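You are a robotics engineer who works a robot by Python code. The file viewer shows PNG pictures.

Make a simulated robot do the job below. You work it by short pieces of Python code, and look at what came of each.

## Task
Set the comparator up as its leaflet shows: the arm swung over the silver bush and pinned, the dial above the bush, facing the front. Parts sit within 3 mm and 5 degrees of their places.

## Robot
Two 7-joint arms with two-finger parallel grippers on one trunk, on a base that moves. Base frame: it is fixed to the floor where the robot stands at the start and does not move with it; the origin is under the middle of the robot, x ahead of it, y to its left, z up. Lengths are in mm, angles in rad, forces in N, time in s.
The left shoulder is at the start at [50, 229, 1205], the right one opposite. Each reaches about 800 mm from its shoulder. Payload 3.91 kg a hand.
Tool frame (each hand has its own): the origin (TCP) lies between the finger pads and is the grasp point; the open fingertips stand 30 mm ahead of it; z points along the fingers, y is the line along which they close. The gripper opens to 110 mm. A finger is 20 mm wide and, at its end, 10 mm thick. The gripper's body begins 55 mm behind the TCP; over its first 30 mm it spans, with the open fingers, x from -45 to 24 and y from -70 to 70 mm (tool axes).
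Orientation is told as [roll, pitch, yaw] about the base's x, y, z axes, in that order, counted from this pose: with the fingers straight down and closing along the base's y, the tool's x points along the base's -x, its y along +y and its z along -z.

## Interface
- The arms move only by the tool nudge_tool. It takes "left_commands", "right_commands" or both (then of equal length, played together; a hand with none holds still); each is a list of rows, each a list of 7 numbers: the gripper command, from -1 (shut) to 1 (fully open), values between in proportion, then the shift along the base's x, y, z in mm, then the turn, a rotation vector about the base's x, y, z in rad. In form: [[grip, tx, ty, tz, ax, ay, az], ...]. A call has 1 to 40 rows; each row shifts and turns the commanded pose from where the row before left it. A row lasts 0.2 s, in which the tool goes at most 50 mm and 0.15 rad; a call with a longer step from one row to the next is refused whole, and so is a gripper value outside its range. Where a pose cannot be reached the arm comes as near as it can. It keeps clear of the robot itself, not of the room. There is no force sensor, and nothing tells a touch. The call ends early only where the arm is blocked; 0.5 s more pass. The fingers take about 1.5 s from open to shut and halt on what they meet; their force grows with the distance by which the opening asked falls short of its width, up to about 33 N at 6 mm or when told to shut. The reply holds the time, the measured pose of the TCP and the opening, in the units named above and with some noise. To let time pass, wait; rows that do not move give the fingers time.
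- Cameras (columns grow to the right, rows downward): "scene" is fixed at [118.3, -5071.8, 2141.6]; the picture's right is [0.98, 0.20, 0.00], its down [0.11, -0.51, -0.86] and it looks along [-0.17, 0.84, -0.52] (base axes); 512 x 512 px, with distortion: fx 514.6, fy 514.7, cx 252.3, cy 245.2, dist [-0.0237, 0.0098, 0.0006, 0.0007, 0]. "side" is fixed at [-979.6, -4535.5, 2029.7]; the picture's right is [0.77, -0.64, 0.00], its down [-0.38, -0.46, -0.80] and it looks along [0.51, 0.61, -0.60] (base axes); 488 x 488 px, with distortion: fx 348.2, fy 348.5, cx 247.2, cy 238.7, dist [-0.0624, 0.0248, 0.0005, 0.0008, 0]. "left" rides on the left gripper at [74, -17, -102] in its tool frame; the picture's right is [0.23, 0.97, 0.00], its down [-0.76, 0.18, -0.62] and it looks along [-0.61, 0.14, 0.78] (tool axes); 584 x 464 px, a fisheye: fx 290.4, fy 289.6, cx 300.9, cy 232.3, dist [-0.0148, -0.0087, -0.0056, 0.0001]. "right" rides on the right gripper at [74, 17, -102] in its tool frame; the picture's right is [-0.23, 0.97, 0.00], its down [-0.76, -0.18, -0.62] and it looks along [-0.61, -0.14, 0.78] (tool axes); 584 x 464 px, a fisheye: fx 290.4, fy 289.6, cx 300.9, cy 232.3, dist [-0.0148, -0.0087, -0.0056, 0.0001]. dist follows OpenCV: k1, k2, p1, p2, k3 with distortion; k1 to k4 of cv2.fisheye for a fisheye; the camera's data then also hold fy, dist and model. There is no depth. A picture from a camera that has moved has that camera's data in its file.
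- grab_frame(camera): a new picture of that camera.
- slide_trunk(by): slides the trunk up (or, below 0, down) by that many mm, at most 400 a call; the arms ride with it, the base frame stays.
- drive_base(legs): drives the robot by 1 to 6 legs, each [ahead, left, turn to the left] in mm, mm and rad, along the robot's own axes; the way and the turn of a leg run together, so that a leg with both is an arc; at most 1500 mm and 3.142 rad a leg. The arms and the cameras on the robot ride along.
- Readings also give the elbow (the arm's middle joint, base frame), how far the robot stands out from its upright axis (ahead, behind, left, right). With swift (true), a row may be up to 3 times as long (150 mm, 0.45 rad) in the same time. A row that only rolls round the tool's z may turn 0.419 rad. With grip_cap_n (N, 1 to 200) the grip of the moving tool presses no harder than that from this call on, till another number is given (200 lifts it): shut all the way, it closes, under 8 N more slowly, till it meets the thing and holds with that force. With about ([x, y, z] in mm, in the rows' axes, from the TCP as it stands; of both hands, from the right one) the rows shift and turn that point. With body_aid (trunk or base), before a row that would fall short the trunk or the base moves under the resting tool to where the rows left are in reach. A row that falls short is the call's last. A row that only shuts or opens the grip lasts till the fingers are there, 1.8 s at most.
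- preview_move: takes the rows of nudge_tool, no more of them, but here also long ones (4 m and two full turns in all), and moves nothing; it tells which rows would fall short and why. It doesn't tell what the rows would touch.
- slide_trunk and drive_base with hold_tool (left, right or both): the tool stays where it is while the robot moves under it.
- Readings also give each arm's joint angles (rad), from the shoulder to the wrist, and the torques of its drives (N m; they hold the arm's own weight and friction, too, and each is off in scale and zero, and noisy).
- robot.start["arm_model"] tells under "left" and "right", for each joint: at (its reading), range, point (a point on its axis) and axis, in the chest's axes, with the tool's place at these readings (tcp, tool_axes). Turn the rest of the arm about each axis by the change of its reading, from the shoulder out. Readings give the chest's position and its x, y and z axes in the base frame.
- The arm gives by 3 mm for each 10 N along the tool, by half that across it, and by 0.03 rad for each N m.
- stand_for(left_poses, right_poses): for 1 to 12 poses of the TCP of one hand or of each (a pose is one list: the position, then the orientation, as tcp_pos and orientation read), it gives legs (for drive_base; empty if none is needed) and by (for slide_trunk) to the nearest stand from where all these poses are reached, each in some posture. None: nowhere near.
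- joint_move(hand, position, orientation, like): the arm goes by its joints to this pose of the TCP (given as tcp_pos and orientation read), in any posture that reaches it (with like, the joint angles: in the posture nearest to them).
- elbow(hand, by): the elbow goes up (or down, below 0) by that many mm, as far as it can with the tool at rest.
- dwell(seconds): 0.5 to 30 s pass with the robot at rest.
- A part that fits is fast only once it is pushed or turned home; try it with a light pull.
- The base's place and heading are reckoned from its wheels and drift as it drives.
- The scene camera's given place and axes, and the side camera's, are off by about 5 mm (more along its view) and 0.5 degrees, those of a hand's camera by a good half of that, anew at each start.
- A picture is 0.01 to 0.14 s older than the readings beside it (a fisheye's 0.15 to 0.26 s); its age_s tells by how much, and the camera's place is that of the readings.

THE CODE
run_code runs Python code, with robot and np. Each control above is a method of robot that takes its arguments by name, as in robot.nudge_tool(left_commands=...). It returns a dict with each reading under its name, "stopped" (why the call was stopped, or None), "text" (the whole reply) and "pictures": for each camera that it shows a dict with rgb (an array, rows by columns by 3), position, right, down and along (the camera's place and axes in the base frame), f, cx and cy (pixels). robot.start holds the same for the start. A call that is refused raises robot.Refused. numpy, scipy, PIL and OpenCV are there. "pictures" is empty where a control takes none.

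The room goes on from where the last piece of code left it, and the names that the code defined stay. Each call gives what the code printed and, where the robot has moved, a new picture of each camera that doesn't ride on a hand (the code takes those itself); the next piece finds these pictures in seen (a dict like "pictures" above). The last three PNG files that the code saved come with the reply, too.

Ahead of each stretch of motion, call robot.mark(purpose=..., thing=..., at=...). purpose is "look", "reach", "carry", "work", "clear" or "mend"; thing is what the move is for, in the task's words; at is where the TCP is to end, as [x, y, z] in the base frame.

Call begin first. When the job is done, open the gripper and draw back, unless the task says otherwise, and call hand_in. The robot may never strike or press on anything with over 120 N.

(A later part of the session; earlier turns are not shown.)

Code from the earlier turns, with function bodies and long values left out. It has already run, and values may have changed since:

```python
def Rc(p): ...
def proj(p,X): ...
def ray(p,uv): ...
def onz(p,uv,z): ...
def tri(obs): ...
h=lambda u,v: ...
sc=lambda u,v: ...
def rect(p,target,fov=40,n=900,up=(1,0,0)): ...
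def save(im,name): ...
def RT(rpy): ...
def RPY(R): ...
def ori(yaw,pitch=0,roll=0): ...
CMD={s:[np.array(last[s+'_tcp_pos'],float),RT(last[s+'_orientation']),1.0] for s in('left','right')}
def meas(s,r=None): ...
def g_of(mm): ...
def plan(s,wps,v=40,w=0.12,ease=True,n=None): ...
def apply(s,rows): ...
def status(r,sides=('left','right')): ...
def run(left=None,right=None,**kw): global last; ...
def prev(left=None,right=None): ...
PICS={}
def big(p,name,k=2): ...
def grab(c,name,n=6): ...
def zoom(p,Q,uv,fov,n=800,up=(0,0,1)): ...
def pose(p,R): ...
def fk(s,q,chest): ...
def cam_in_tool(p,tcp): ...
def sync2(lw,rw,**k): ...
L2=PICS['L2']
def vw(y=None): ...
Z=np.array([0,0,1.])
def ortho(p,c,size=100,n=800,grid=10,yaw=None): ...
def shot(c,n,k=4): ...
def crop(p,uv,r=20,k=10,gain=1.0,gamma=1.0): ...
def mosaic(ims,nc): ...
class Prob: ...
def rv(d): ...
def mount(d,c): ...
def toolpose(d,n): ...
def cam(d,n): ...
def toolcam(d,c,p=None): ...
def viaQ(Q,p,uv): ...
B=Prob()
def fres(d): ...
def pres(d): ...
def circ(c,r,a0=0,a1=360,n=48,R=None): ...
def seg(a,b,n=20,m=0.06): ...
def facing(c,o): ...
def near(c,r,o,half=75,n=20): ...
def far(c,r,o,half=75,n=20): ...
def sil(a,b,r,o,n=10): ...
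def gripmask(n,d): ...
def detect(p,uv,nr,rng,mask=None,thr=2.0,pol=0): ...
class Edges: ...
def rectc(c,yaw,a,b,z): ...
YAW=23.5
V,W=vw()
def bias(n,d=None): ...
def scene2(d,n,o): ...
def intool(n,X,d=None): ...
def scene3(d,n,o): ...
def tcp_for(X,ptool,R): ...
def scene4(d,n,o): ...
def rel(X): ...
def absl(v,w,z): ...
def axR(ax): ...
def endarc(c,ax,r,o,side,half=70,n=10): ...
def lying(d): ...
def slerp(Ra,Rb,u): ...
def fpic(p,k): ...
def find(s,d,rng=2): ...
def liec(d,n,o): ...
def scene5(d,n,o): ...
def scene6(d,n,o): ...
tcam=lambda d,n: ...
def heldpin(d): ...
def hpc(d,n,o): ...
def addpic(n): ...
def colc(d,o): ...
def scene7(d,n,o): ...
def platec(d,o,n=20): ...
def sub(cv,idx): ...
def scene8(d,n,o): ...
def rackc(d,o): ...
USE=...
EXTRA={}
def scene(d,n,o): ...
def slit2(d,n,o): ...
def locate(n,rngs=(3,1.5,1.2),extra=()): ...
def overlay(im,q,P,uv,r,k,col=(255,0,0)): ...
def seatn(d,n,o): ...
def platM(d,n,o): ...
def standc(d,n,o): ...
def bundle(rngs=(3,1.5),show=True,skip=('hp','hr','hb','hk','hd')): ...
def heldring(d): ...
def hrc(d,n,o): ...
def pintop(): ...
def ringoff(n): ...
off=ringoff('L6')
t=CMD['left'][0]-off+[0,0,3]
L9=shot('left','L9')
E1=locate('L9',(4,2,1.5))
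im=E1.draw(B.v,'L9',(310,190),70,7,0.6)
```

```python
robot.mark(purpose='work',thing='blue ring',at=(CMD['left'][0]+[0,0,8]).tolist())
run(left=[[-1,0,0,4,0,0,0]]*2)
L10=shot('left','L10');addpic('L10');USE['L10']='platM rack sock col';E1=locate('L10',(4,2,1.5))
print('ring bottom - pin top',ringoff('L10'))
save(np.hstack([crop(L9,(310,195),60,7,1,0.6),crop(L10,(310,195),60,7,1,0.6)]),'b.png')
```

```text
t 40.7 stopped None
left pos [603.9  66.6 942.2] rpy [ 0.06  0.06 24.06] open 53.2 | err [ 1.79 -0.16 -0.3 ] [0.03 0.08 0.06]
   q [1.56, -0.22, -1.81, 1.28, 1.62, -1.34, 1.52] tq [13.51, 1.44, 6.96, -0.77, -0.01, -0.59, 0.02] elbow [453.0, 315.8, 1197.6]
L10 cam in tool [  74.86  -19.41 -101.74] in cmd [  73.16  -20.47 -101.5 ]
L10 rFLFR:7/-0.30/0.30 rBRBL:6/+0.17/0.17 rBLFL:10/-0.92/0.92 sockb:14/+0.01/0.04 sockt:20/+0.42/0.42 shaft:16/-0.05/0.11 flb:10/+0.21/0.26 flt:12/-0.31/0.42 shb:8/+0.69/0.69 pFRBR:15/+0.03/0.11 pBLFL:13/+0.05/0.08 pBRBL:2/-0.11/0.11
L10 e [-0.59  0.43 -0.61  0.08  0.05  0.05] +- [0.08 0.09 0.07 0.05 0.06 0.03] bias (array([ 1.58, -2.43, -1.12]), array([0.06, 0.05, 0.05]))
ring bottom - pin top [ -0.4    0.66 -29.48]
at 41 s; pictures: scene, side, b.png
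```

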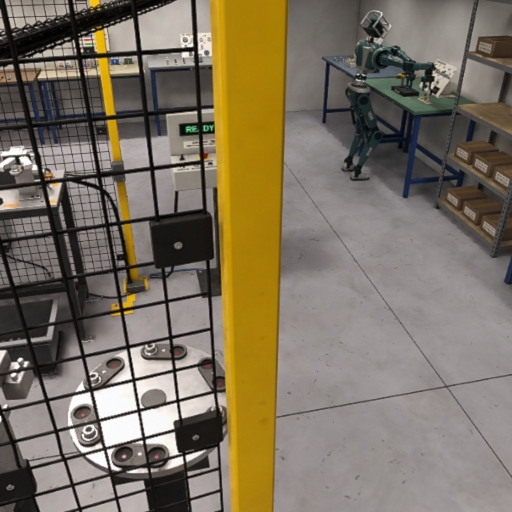

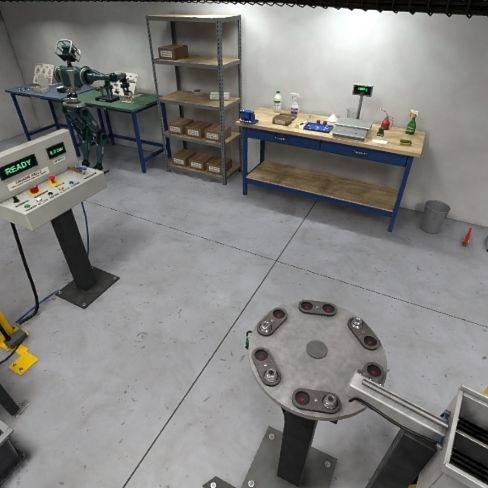

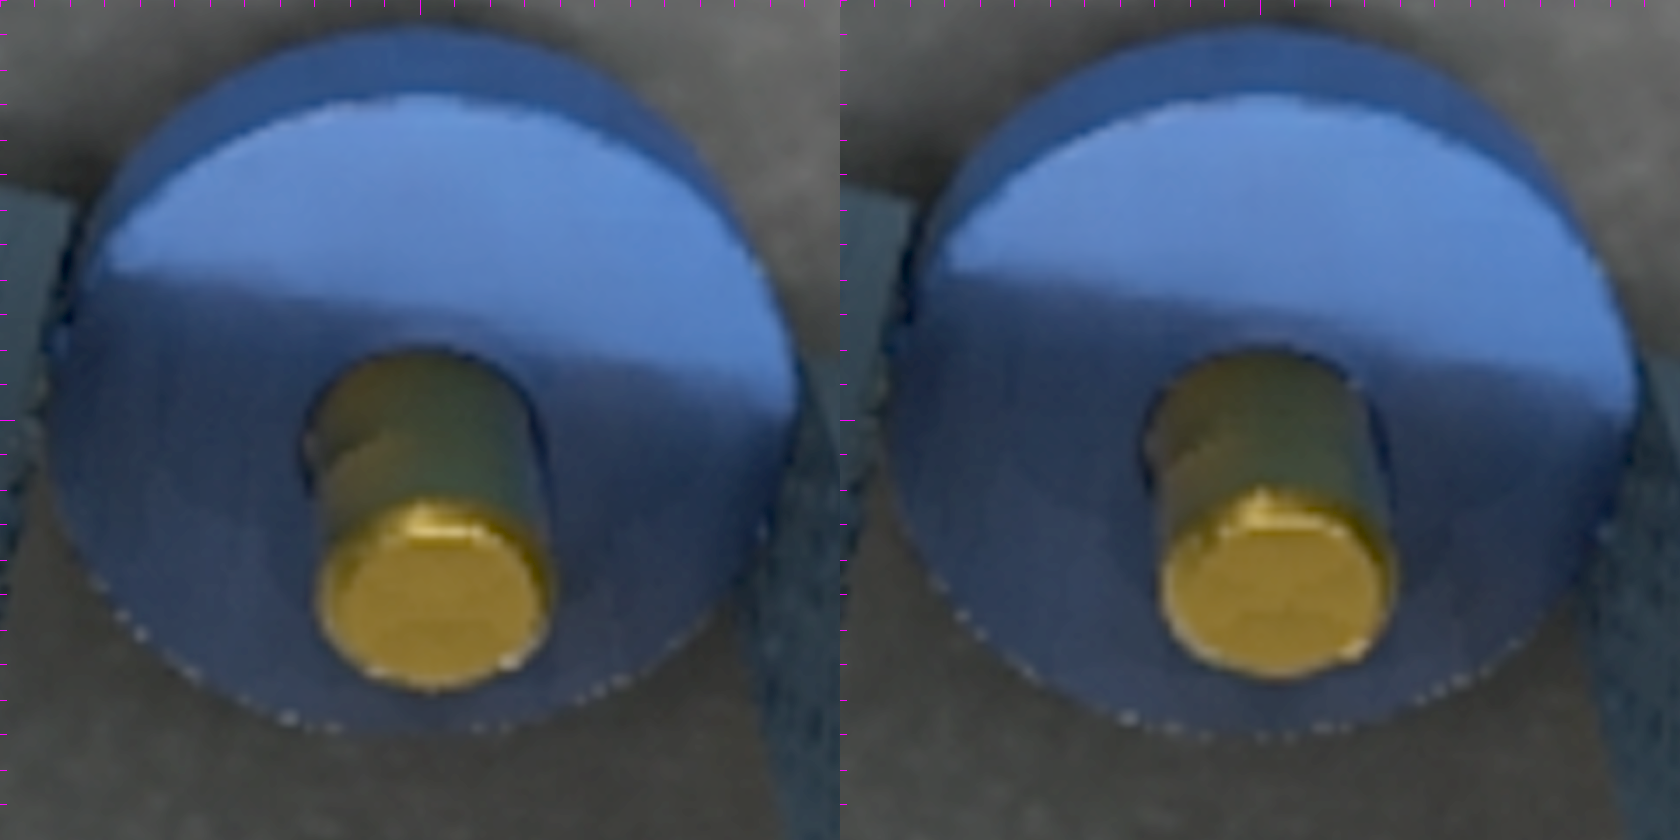

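```python
robot.mark(purpose='work',thing='blue ring',at=(CMD['left'][0]+[0,0,-3]).tolist())
run(left=[[-1,0,0.05,-3.25,0,0,0]]*4)
L11=shot('left','L11');addpic('L11');USE['L11']='platM rack sock col';E1=locate('L11',(4,2,1.5))
print('ring bottom - pin top',ringoff('L11'))
save(np.hstack([crop(L9,(310,195),60,7,1,0.6),crop(L11,(310,195),60,7,1,0.6)]),'b.png')
```

```text
t 41.7 stopped None
left pos [603.6  64.8 939.2] rpy [ 0.06 -0.06 24.06] open 53.2 | err [ 1.49 -2.16  9.7 ] [ 0.08 -0.03  0.06]
   q [1.54, -0.23, -1.81, 1.26, 1.62, -1.34, 1.52] tq [6.33, 0.87, 0.94, -1.63, -0.71, 0.24, -0.04] elbow [453.2, 317.0, 1195.1]
L11 cam in tool [  74.19  -15.67 -104.19] in cmd [  73.79  -18.44 -113.8 ]
L11 rFLFR:6/-0.21/0.21 rBRBL:7/+0.17/0.17 rBLFL:10/-0.97/0.97 sockb:14/+0.08/0.08 sockt:20/+0.41/0.41 shaft:16/-0.13/0.20 flb:10/+0.18/0.18 flt:12/-0.16/0.31 shb:8/+0.57/0.57 pFRBR:15/-0.01/0.08 pBLFL:13/+0.08/0.08 pBRBL:2/-0.02/0.07
L11 e [ 0.94 -1.76 -1.56  0.16  0.02 -0.04] +- [0.07 0.09 0.07 0.05 0.06 0.03] bias (array([ 1.51, -2.82, 10.2 ]), array([0.16, 0.06, 0.13]))
ring bottom - pin top [ -0.47   0.53 -31.16]
at 42 s; pictures: scene, side, b.png
```

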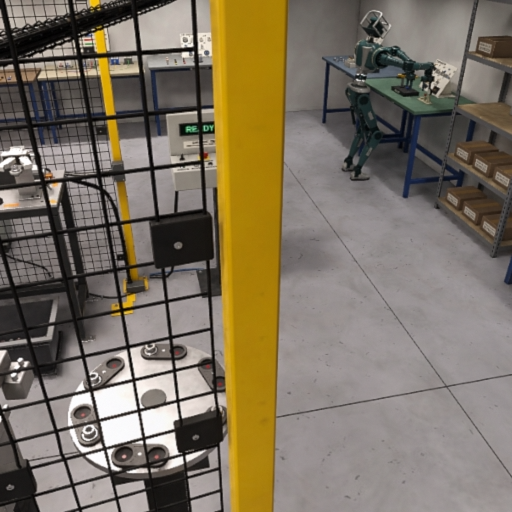

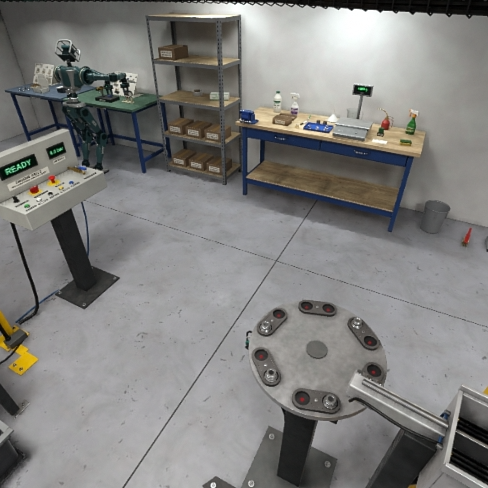

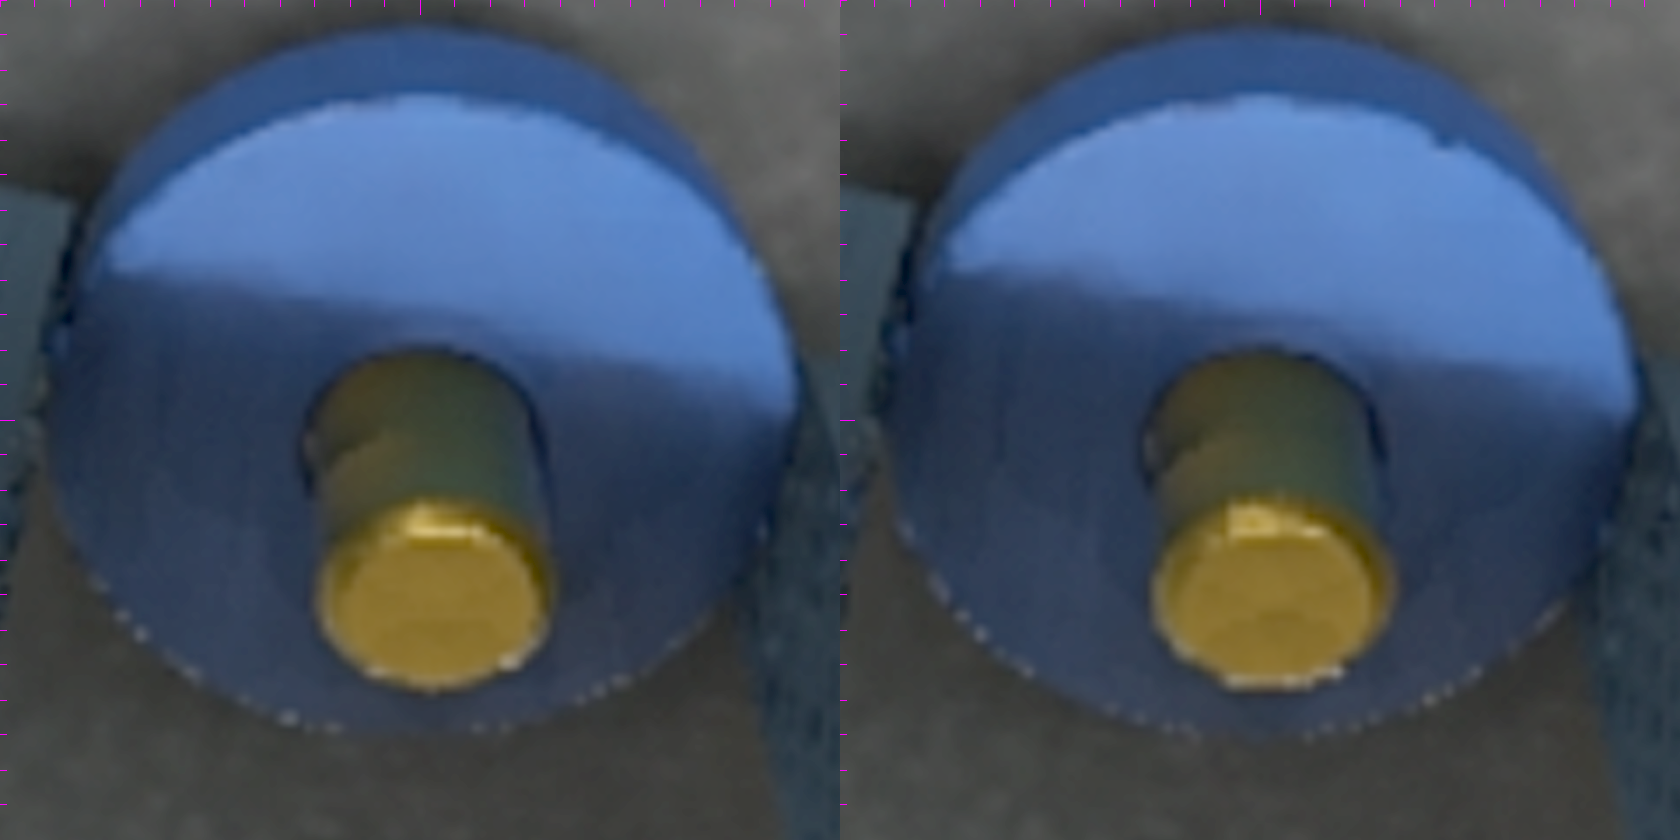

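```python
robot.mark(purpose='work',thing='blue ring',at=(CMD['left'][0]+[0,0,13]).tolist())
run(left=[[-1,0,0,13/3,0,0,0]]*3)
L12=shot('left','L12');addpic('L12');USE['L12']='platM rack sock col';E1=locate('L12',(4,2,1.5))
print('ring bottom - pin top',ringoff('L12'))
# where the silver bush stands
q=cam(B.v,'L2');q0=cam(B.v,'R0')
print(tri([(q,h(459,517)),(q0,h(1157,337))]))
save(np.hstack([crop(L2,(229,258),25,16,1,0.8),crop(PICS['R0'],(575,166),25,16,1,0.8)]),'a.png');save(crop(PICS['R11'],(300,20),25,16),'b.png')
```

```text
t 42.6 stopped None
left pos [604.5  65.  940.9] rpy [ 0.06  0.17 23.95] open 53.2 | err [ 2.39 -1.96 -1.6 ] [-0.02  0.18 -0.05]
   q [1.55, -0.22, -1.8, 1.27, 1.62, -1.35, 1.52] tq [14.03, 1.62, 6.82, -1.68, -0.37, -0.43, -0.05] elbow [454.1, 318.1, 1195.8]
L12 cam in tool [  74.92  -16.87 -102.49] in cmd [  73.25  -19.67 -101.1 ]
L12 rFLFR:6/-0.26/0.26 rBRBL:7/+0.18/0.18 rBLFL:10/-0.92/0.92 sockb:14/+0.12/0.12 sockt:20/+0.34/0.34 shaft:16/-0.13/0.19 flb:10/+0.19/0.19 flt:12/-0.23/0.31 shb:8/+0.72/0.72 pFRBR:15/+0.02/0.08 pBLFL:13/+0.05/0.09 pBRBL:2/-0.09/0.09
L12 e [ 0.3  -0.4  -1.34  0.16  0.03  0.05] +- [0.07 0.09 0.07 0.05 0.06 0.03] bias (array([ 1.78, -2.75, -2.51]), array([0.05, 0.21, 0.02]))
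ring bottom - pin top [ -0.29   0.54 -30.86]
(array([658.69, 604.34, 858.22]), [array([-0.8,  2.8]), array([-0.6, -1.4])])
at 43 s; pictures: scene, side, a.png, b.png
```

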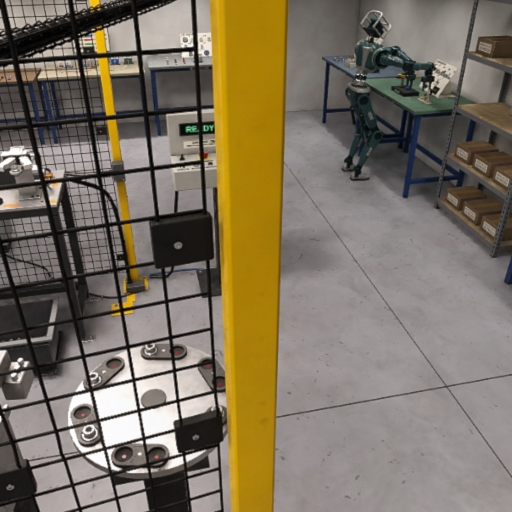

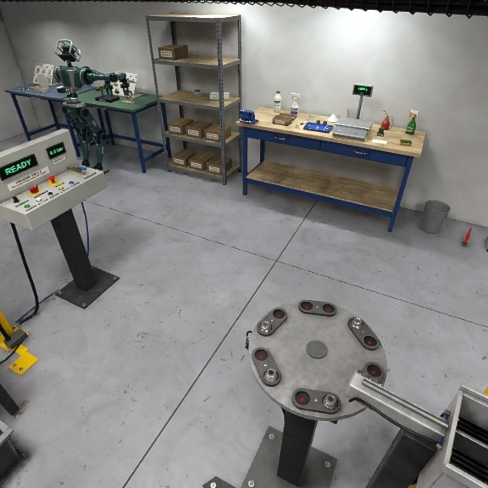

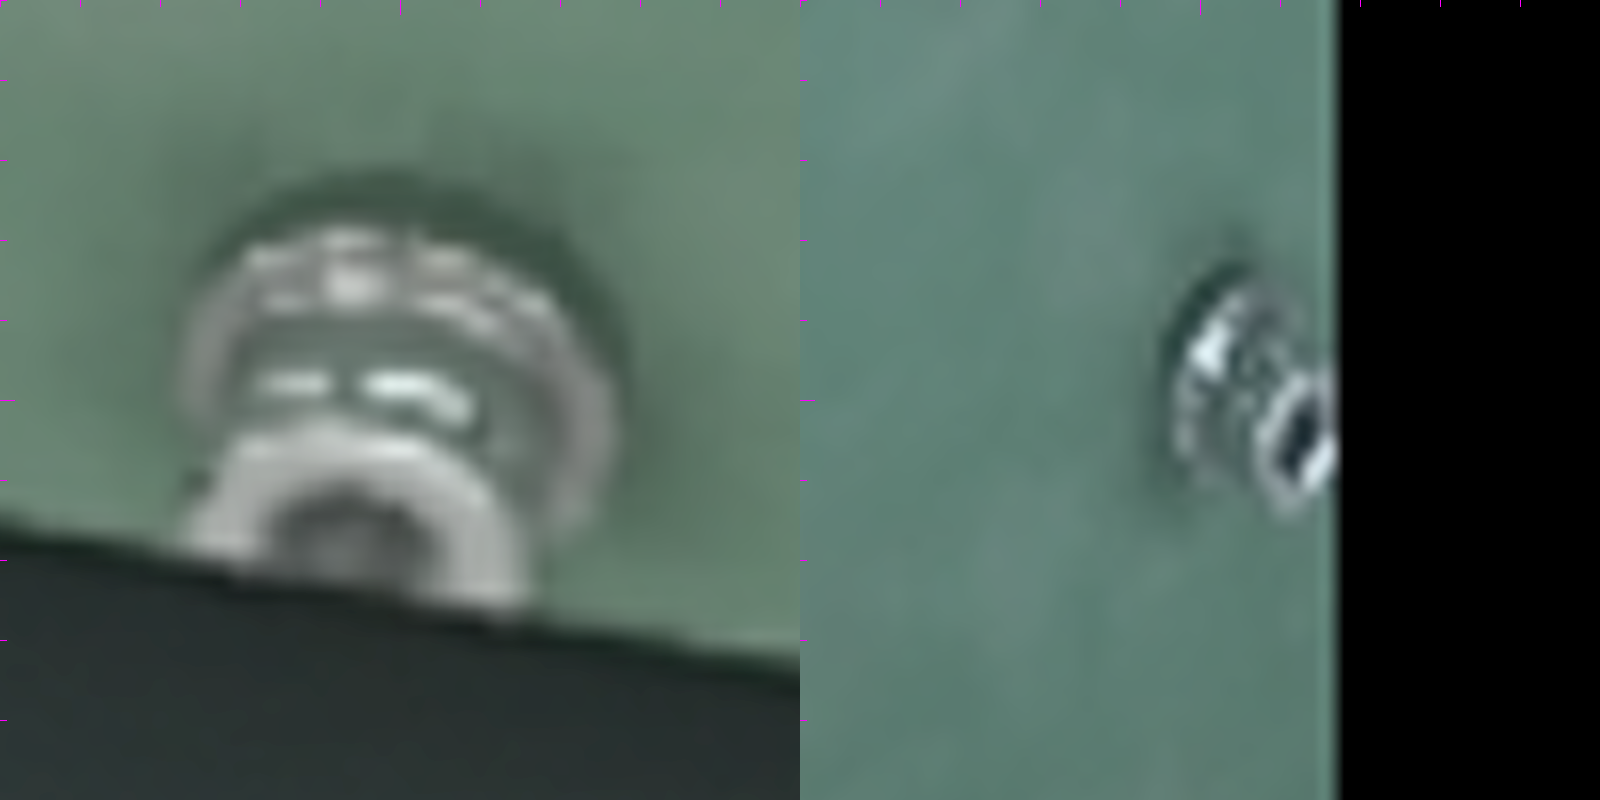

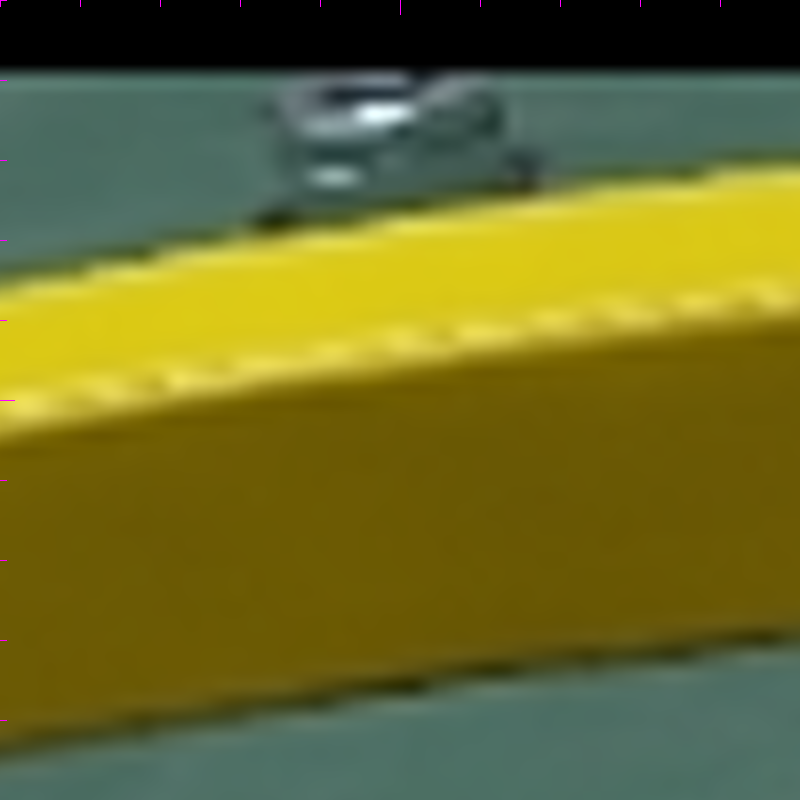

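```python
robot.mark(purpose='clear',thing='blue ring',at=CMD['left'][0].tolist())
run(left=[[g_of(72),0,0,0,0,0,0]])
L13=shot('left','L13');addpic('L13');USE['L13']='platM rack sock col'
bush0=onz(cam(B.v,'L2'),(229,257),859);print(bush0,rel(bush0))
Rb=ori(26,-15);bv,bw,_=rel(bush0)
hv=tcp_for(np.r_[bush0[:2],862+55],[0,0,30],Rb)
Ra=CMD['left'][1]
lw=[(absl(-2,0,1005),None,g_of(72)),(absl(-5,45,1060),None,g_of(72)),(absl(25,200,1068),slerp(Ra,Rb,0.3),g_of(64)),(absl(150,400,1020),slerp(Ra,Rb,0.8),g_of(64)),(hv+[0,0,18]-10*V,Rb,g_of(64)),(hv,Rb,g_of(64))]
rows=plan('left',lw,v=38);print(len(rows));prev(left=rows+[[0,0,0,-28,0,0,0]]*2)
```

```text
t 43.4 stopped None
left pos [604.8  66.7 942.6] rpy [ 0.11  0.29 24.01] open 72.3 | err [ 2.69 -0.26  0.1 ] [-0.01  0.31  0.01]
   q [1.55, -0.22, -1.8, 1.27, 1.62, -1.35, 1.51] tq [12.6, -0.66, 6.36, -0.86, -0.01, 0.09, 0.02] elbow [454.3, 317.5, 1197.8]
L13 cam in tool [  73.85  -16.5  -101.97] in cmd [  70.99  -18.04 -102.4 ]
[650.1 601.  859. ] [256.92 473.93 859.  ]
20
every row is in reach
at 43 s; pictures: scene, side
```

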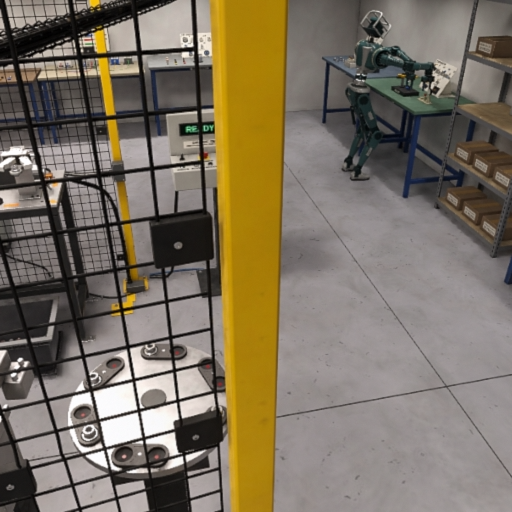

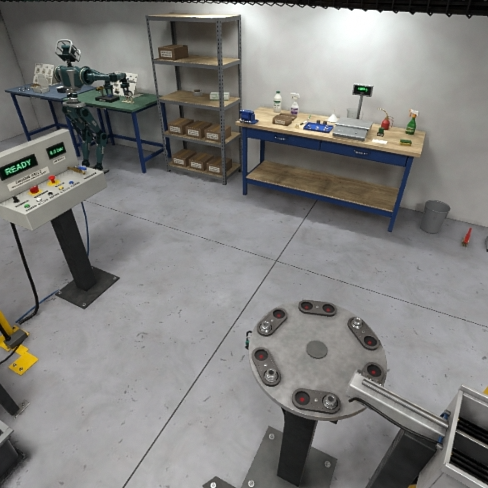

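```python
locate('L13',(3,1.5))
B.add('knobr',[*B.v['red'][:2],919.5,11,899],[5,5,5,3,6])
def knobc(d,n,o):
    k=d['knobr'];P=lambda z:np.r_[k[:2],z];f=({'f':'red','thr':6},)
    return {'ks':sil(P(k[4]+3),P(k[2]-4),k[3],o,6)+f,'kt':far(P(k[2]-1.5),k[3]-0.3,o,70,12)+f,'kb':near(P(k[4]+0.8),k[3]-0.3,o,70,12)+f}
EK=Edges(knobc,['R2','R3','R4','R6','R17','L6','L7'])
for rng in(4,2,1.5):EK.find(B.v,rng);B.solve(EK.res,['knobr'])
B.show();EK.report(B.v);print(rel(B.v['knobr'][:3]))
B.add('dial',[*absl(40,-313.4,954),0,27,9],[5,5,5,20,3,3])
def dialgeo(d):
    k=d['dial'];v,w=vw(YAW+k[3]);return k[:3],-v,k[4],k[5]
def dialc(d,n,o):
    c,nn,r,t=dialgeo(d);R=axR(nn)
    return {'face':circ(c+nn*t,r-1.3,n=40,R=R),'back':endarc(c-nn*(t-1),nn,r,o,1,70,16)+({'w':.6},)}
ED=Edges(dialc,['R2','R3','R4','R6'])
for rng in(6,4,2,1.5):ED.find(B.v,rng);B.solve(ED.res,['dial'])
B.show();ED.report(B.v);print(rel(B.v['dial'][:3]))
save(mosaic([EK.draw(B.v,n,tuple(proj(cam(B.v,n),B.v['knobr'][:3]-[0,0,20])[0]),45,6,0.7) for n in('R3','R4','R17')]+[ED.draw(B.v,n,tuple(proj(cam(B.v,n),B.v['dial'][:3]-[0,0,10])[0]),r,k,0.7) for n,r,k in(('R2',45,6),('R3',90,3),('R4',90,3))],3),'a.png')
```

```text
L13 rFLFR:6/-0.18/0.18 rBRBL:6/+0.23/0.23 rBLFL:10/-0.97/0.97 sockb:14/+0.05/0.07 sockt:20/+0.36/0.36 shaft:16/-0.09/0.17 flb:11/+0.12/0.18 flt:12/-0.28/0.36 shb:8/+0.51/0.51 pFRBR:12/-0.01/0.10 pBLFL:13/+0.06/0.07
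L13 e [-0.13 -1.11 -0.84  0.07  0.01  0.11] +- [0.08 0.1  0.07 0.06 0.07 0.03] bias (array([ 2.7 , -0.95, -0.68]), array([0.03, 0.21, 0.07]))
knobr [ 739.32 -148.97  920.36   10.82  901.09] +- [0.05 0.05 0.09 0.03 0.14]
R2 ks:12/+0.04/0.13 kt:12/+0.11/0.11 kb:12/+0.29/0.29
R3 ks:6/-0.13/0.21 kt:6/-0.35/0.35 kb:10/+0.30/0.30
R4 ks:6/-0.35/0.35 kt:6/+0.22/0.22 kb:8/-0.82/0.82
R6 ks:12/+0.06/0.13 kt:12/-0.01/0.12 kb:6/+0.06/0.31
R17 ks:12/+0.04/0.28 kt:12/+0.09/0.14 kb:12/+0.28/0.30
L6 ks:12/-0.26/0.28 kt:12/-0.12/0.12 kb:8/-0.63/0.63
L7 ks:12/-0.24/0.37 kt:12/-0.10/0.11 kb:8/-0.62/0.62
[  39.69 -249.41  920.36]
dial [ 765.52 -208.93  953.93   -0.26   27.38   10.42] +- [0.16 0.14 0.11 0.09 0.05 0.05]
R2 face:39/+0.12/0.29
R3 face:40/-0.02/0.11 back:15/+0.01/0.16
R4 face:40/-0.08/0.16 back:7/-0.32/0.79
R6 face:40/+0.09/0.18 back:16/-0.09/0.09
[  39.8  -314.84  953.93]
at 43 s; pictures: a.png
```

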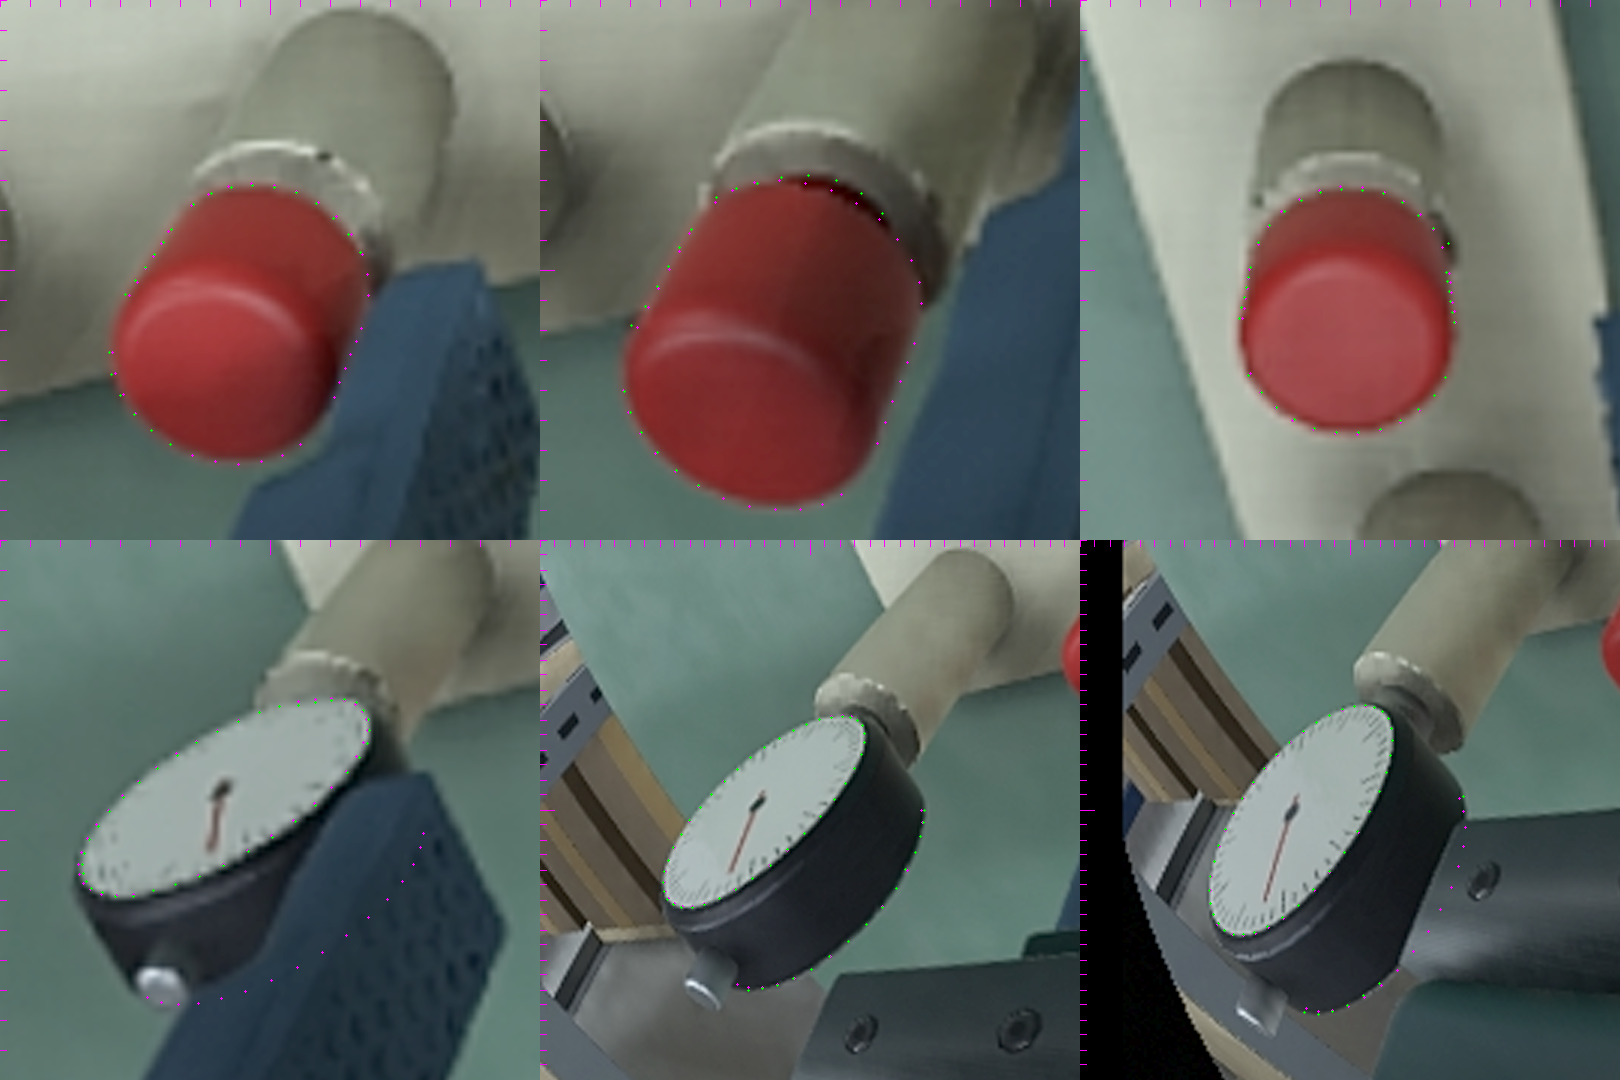

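```python
rt=np.r_[B.v['knobr'][:2],933]-bias('R17')[0]
rr=plan('right',[(rt+[0,0,25],None,g_of(38)),(rt,None,g_of(38))],v=8)
rr=[[CMD['right'][2]]+[0]*6]*(len(rows)-len(rr))+rr
robot.mark(purpose='reach',thing='silver bush',at=hv.tolist())
run(rows,rr)
L14=shot('left','L14');addpic('L14');R18=shot('right','R18');addpic('R18');big(L14,'left.png');big(R18,'right.png')
save(crop(L14,(302,150),45,10,1,0.8),'a.png')
```

```text
t 47.9 stopped None
left pos [644.1 599.4 947.1] rpy [  0.   -15.07  26.01] open 64.3 | err [0.98 1.81 1.12] [ 0.03 -0.06  0.01]
   q [1.51, 0.69, -1.75, 1.05, 1.52, -1.12, 0.46] tq [15.52, 0.98, 6.09, -0.72, -0.24, 0.37, 0.04] elbow [309.8, 551.1, 1190.5]
right pos [ 741.  -147.9  932.2] rpy [  0.23   0.17 -66.41] open 38.2 | err [ 1.82 -0.04 -1.43] [ 0.25 -0.14  0.09]
   q [1.43, 1.25, -1.68, 1.72, -1.65, 1.34, -1.11] tq [7.95, 1.88, 7.76, 1.51, 0.03, -0.04, 0.07] elbow [538.3, -358.1, 1190.5]
L14 cam in tool [  74.03  -17.76 -101.64] in cmd [  72.24  -16.58 -102.2 ]
R18 cam in tool [  73.69   15.76 -101.52] in cmd [  72.65   16.89 -100.37]
at 48 s; pictures: scene, side, left.png, right.png, a.png
```

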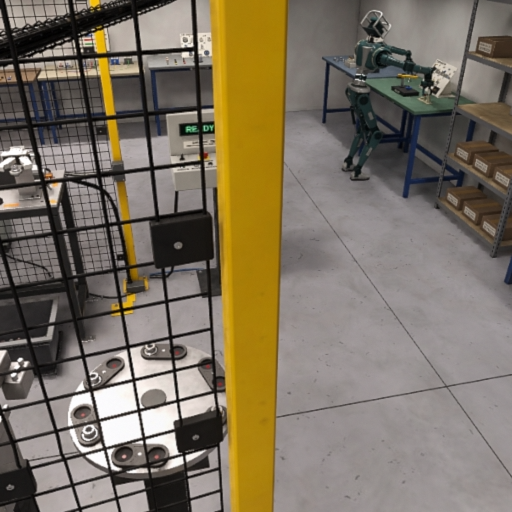

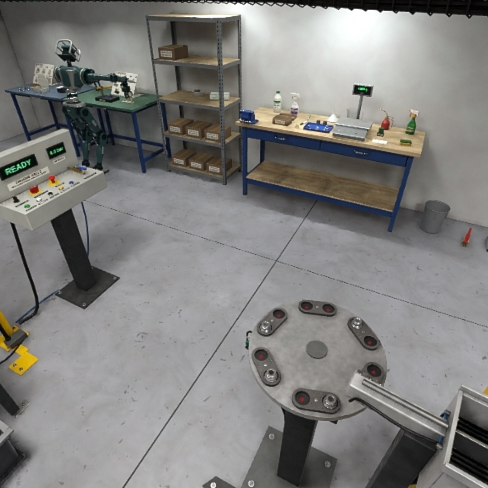

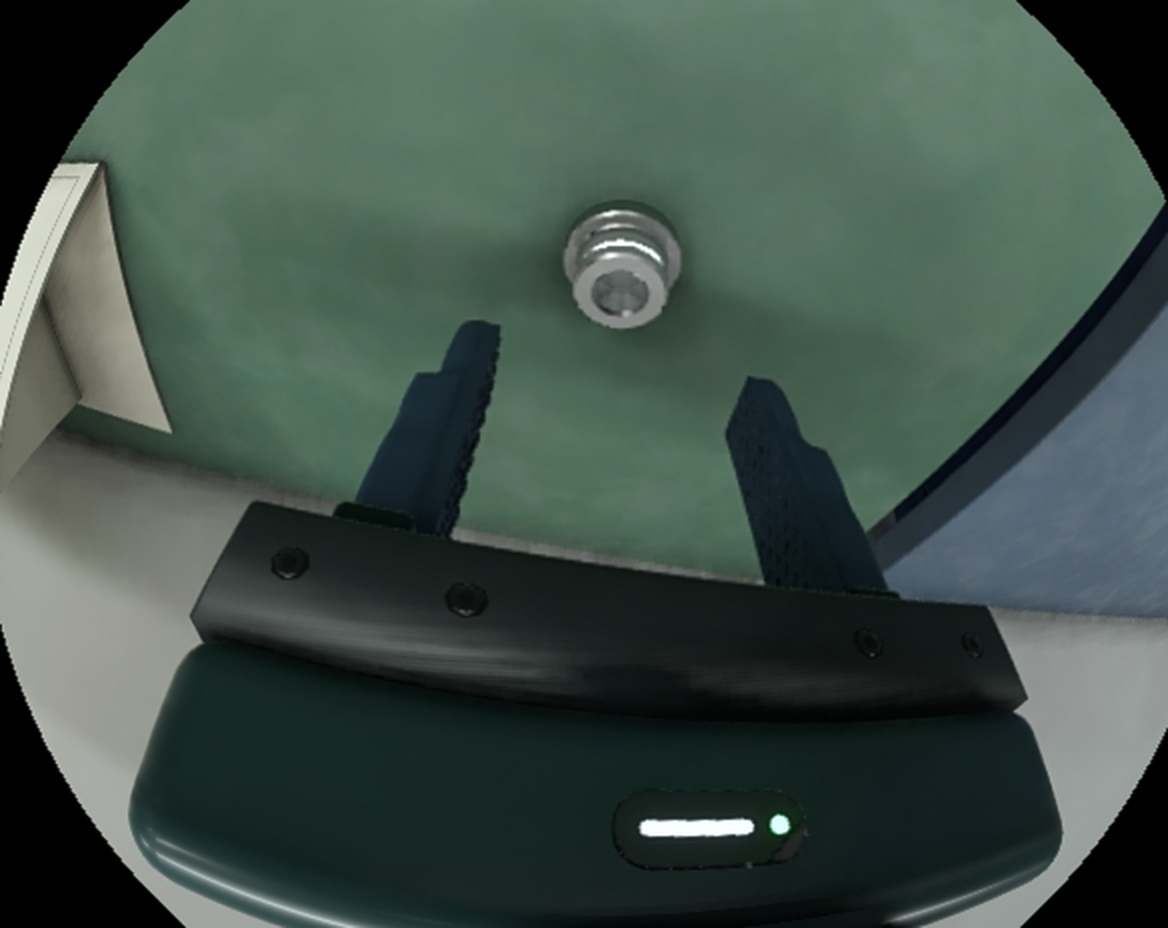

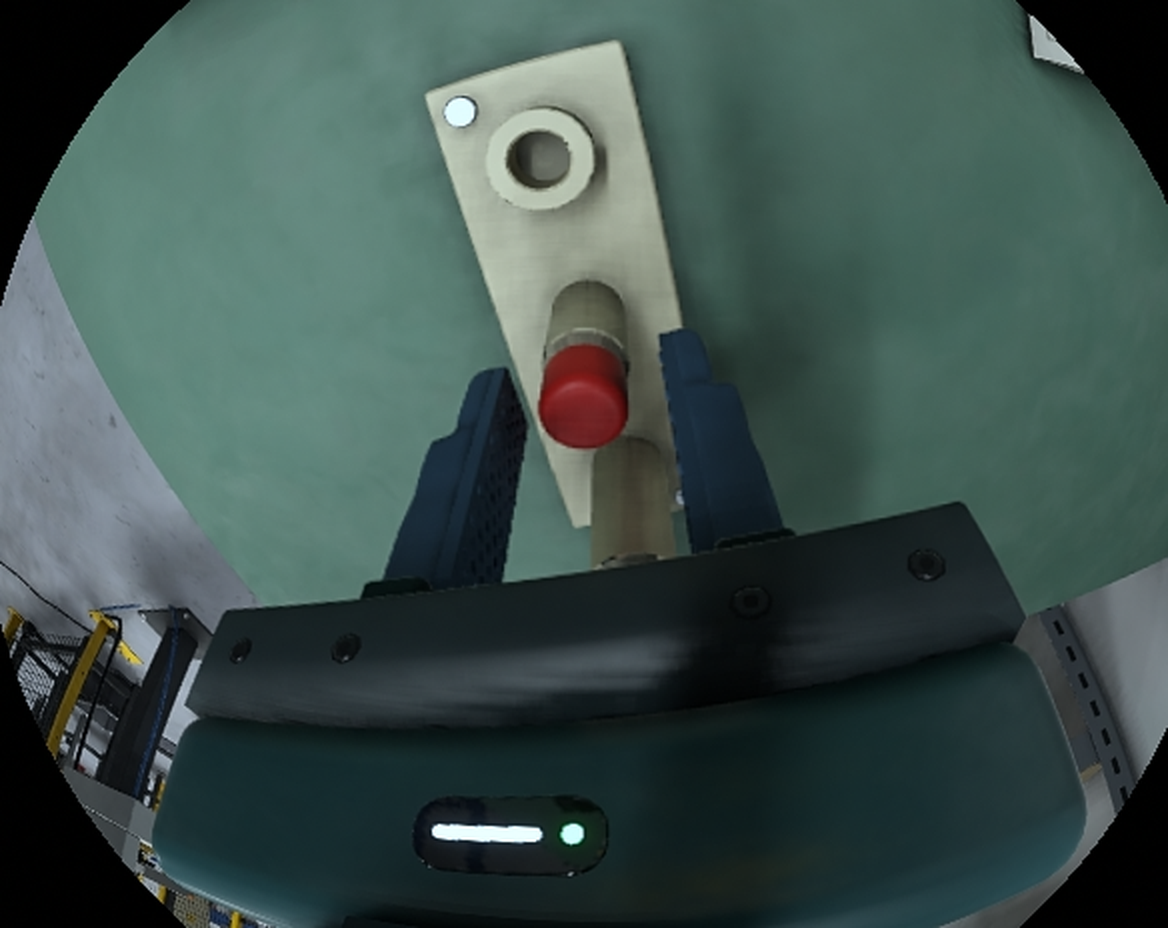

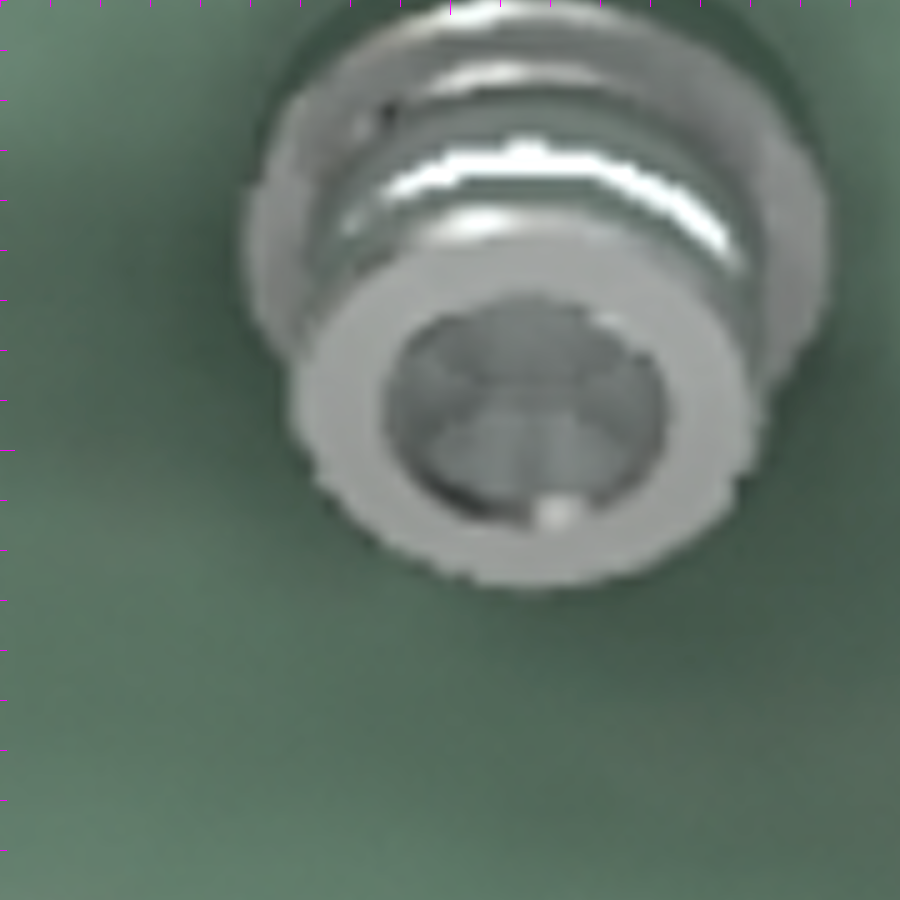

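```python
q=cam(B.v,'L14');print(onz(q,(310.6,146),882),onz(q,(310.8,128),858))
B.add('bush',[*onz(q,(310.8,128),858)[:2],20.5,8,15,31,8.7],[5,5,3,4,3,8,2])
def bushgeo(c,k,o,R=None,ax=Z,top=True):
    P=lambda z:c+ax*z;a0=facing(c,o)
    return {'bb':circ(P(0.3),k[0],a0-50,a0+50,14,R)+({'w':.6},),'bf':circ(P(k[1]),k[0],a0-100,a0+100,28,R),'bt':circ(P(k[3]),k[2],a0+75,a0+285,26,R),'bi':circ(P(k[3]),k[4],0,360,24,R)}
def bushc(d,n,o):
    k=d['bush'];return bushgeo(np.r_[k[:2],d['zt'][0]],k[2:],o)
EXTRA['bush']=bushc;USE['L14']='bush';USE['L2']='plate blue bush'
EB=Edges(bushc,['L14','L2'])
for rng in(4,3,2,1.5):EB.find(B.v,rng);B.solve(EB.res,['bush','eL14'])
B.show();EB.report(B.v)
EXTRA['knob']=knobc
def sockt(d,n,o):s=d['sock'];return {'sockt':circ(s[:3],s[3],n=30)}
EXTRA['sockt']=sockt;USE['R18']='rack knob sockt';USE['R17']='rack knob sockt';locate('R18',(4,2,1.5))
print('knob top in tool',intool('R18',B.v['knobr'][:3]))
save(np.hstack([EB.draw(B.v,'L14',(310,132),40,10,0.8),EB.draw(B.v,'L2',(229,258),25,16,0.8)]),'a.png')
```

```text
[650.  599.8 882. ] [652.02 600.63 858.  ]
bush [651.85 601.61  19.62   8.31  14.24  27.84   9.03] +- [0.26 0.15 0.11 0.24 0.1  0.27 0.07]
eL14 [-0.78  0.59 -0.19 -0.02 -0.02  0.  ] +- [0.39 0.33 0.75 0.11 0.11 0.12]
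L14 bb:14/-0.06/0.08 bf:28/+0.00/0.16 bt:26/+0.05/0.31 bi:22/-0.06/0.11
L2 bb:14/+0.04/0.09 bf:28/-0.04/0.17 bi:6/+0.16/0.25
R18 rFLFR:7/+0.73/0.73 rFRBR:2/-0.72/0.72 rBRBL:5/-0.74/0.74 rBLFL:10/-0.13/0.13 ks:12/+0.22/0.22 kt:12/+0.27/0.28 kb:12/+0.21/0.21 sockt:30/+0.32/0.37
R18 e [ 0.81  0.02  1.02 -0.09 -0.01 -0.2 ] +- [0.06 0.12 0.16 0.09 0.08 0.07] bias (array([ 1.53, -0.97, -0.78]), array([ 0.07, -0.15, -0.18]))
knob top in tool [ 0.43 -1.37 12.48]
at 48 s; pictures: a.png
```

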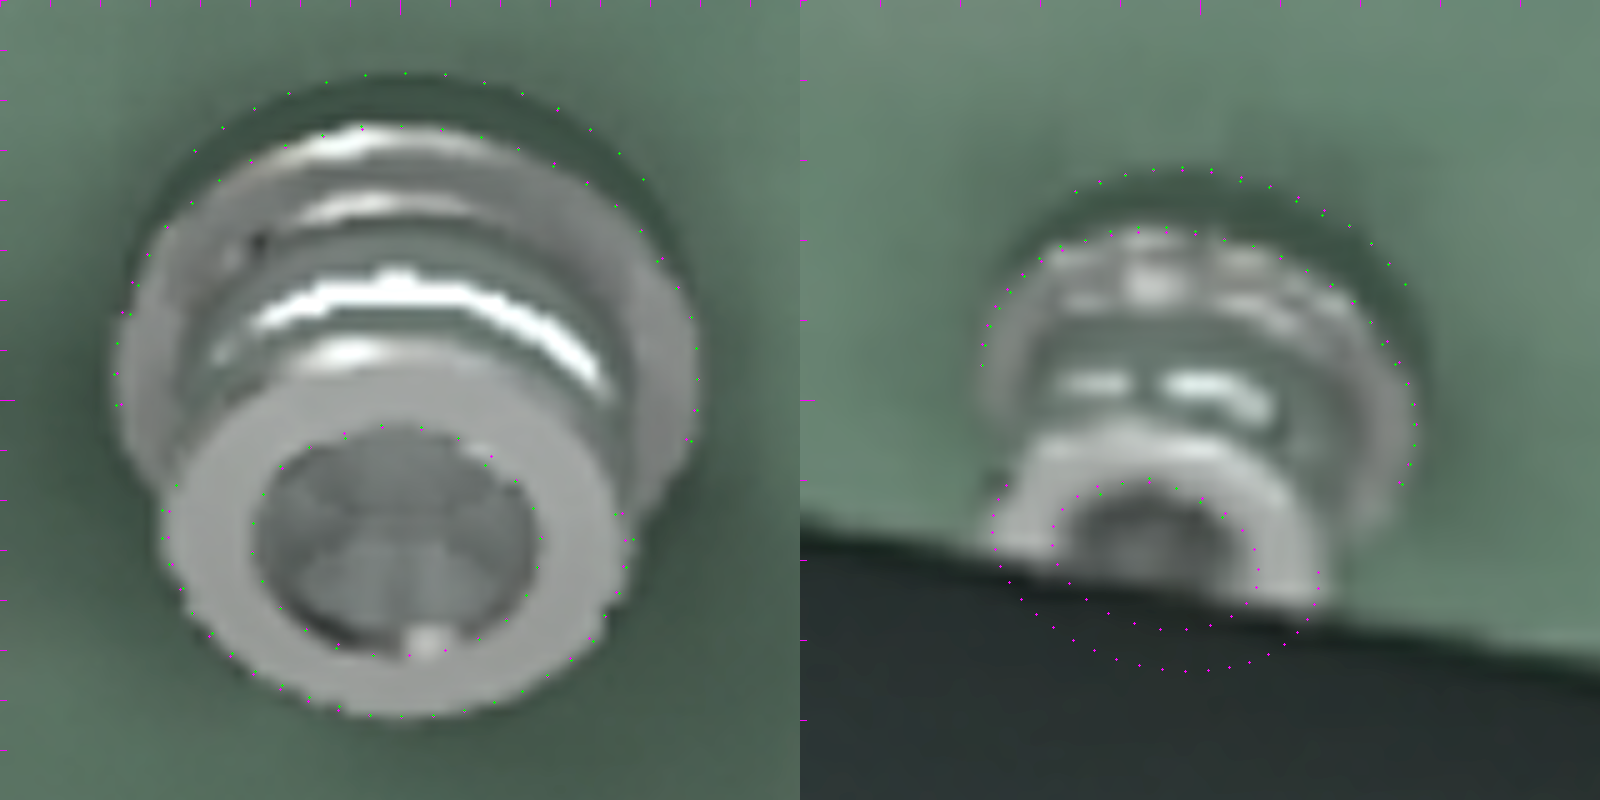

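```python
k=B.v['bush'];Rb=CMD['left'][1];fw=vw(26)[0]
lt=tcp_for(np.r_[k[:2],863.8]+2*fw,[0,0,30],Rb)-bias('L14')[0]
lr=plan('left',[(lt+[0,0,22],None,g_of(50)),(lt,None,g_of(50))],v=14)
dy=CMD['right'][1]@np.array([0.4,-1.3,0])
rr=[[g_of(38),*dy,0,0,0]]
robot.mark(purpose='reach',thing='silver bush',at=lt.tolist())
run(lr,rr)
L15=shot('left','L15');addpic('L15');R19=shot('right','R19');addpic('R19')
USE['L15']='bush';USE['R19']=USE['R18'];locate('R19',(3,1.5));print('knob top in tool',intool('R19',B.v['knobr'][:3]))
EB=Edges(bushc,['L14','L2','L15'])
EB.find(B.v,5);B.solve(EB.res,['eL15'])
for rng in(3,2,1.5):EB.find(B.v,rng);B.solve(EB.res,['bush','eL14','eL15'])
B.show();EB.report(B.v);k=B.v['bush'];print('bush base/top in tool',intool('L15',np.r_[k[:2],B.v['zt'][0]]),intool('L15',np.r_[k[:2],B.v['zt'][0]+k[5]]),bias('L15'))
save(np.hstack([EB.draw(B.v,'L15',(310,180),55,8,0.8),crop(R19,(293,195),55,8,1,0.8)]),'a.png')
```

```text
t 49.5 stopped None
left pos [649.7 599.8 892.1] rpy [  0.   -15.07  26.01] open 50.4 | err [ 3.74  2.28 -0.11] [ 0.03 -0.06  0.01]
   q [1.4, 0.64, -1.74, 0.96, 1.5, -1.03, 0.44] tq [14.31, 0.59, 5.63, -0.84, -0.25, 0.38, 0.02] elbow [319.4, 541.4, 1162.4]
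right pos [ 738.6 -148.4  932.6] rpy [  0.23   0.17 -66.41] open 38.2 | err [ 0.77 -0.39 -1.03] [ 0.25 -0.14  0.09]
   q [1.43, 1.26, -1.68, 1.73, -1.65, 1.34, -1.1] tq [7.57, 1.44, 7.52, 1.02, 0.05, -0.09, 0.05] elbow [536.6, -361.0, 1188.6]
L15 cam in tool [  76.4   -18.19 -104.35] in cmd [  72.34  -17.8  -103.02]
R19 cam in tool [  72.24   17.09 -101.32] in cmd [  71.3    17.12 -100.57]
R19 rFLFR:10/+0.51/0.51 rFRBR:2/-0.24/0.45 rBRBL:5/-0.61/0.61 rBLFL:10/-0.07/0.18 ks:12/+0.27/0.27 kt:12/+0.21/0.28 kb:12/+0.30/0.30 sockt:30/+0.35/0.37
R19 e [-0.16  0.48  1.36 -0.17 -0.04 -0.23] +- [0.06 0.11 0.15 0.09 0.08 0.07] bias (array([ 1.32, -1.52, -0.34]), array([ 0.06, -0.17, -0.18]))
knob top in tool [ 0.45  0.33 12.92]
bush [651.99 601.68  19.81   8.54  14.11  27.6    9.03] +- [0.2  0.14 0.09 0.15 0.07 0.17 0.05]
eL14 [-0.65  0.66 -0.45 -0.03  0.    0.  ] +- [0.35 0.3  0.65 0.11 0.11 0.12]
eL15 [-0.74  0.   -0.61  0.02 -0.03  0.  ] +- [0.32 0.28 0.46 0.11 0.11 0.12]
L14 bb:14/+0.00/0.05 bf:28/+0.05/0.22 bt:26/-0.07/0.26 bi:22/-0.03/0.09
L2 bb:14/+0.09/0.12 bf:28/-0.02/0.22 bi:7/+0.27/0.27
L15 bb:13/-0.10/0.10 bf:28/-0.06/0.22 bt:24/+0.15/0.17 bi:24/-0.03/0.08
bush base/top in tool [ 5.11  1.41 42.83] [-2.14  1.4  16.2 ] (array([0.97, 0.12, 1.14]), array([ 0.08, -0.22,  0.12]))
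at 50 s; pictures: scene, side, a.png
```

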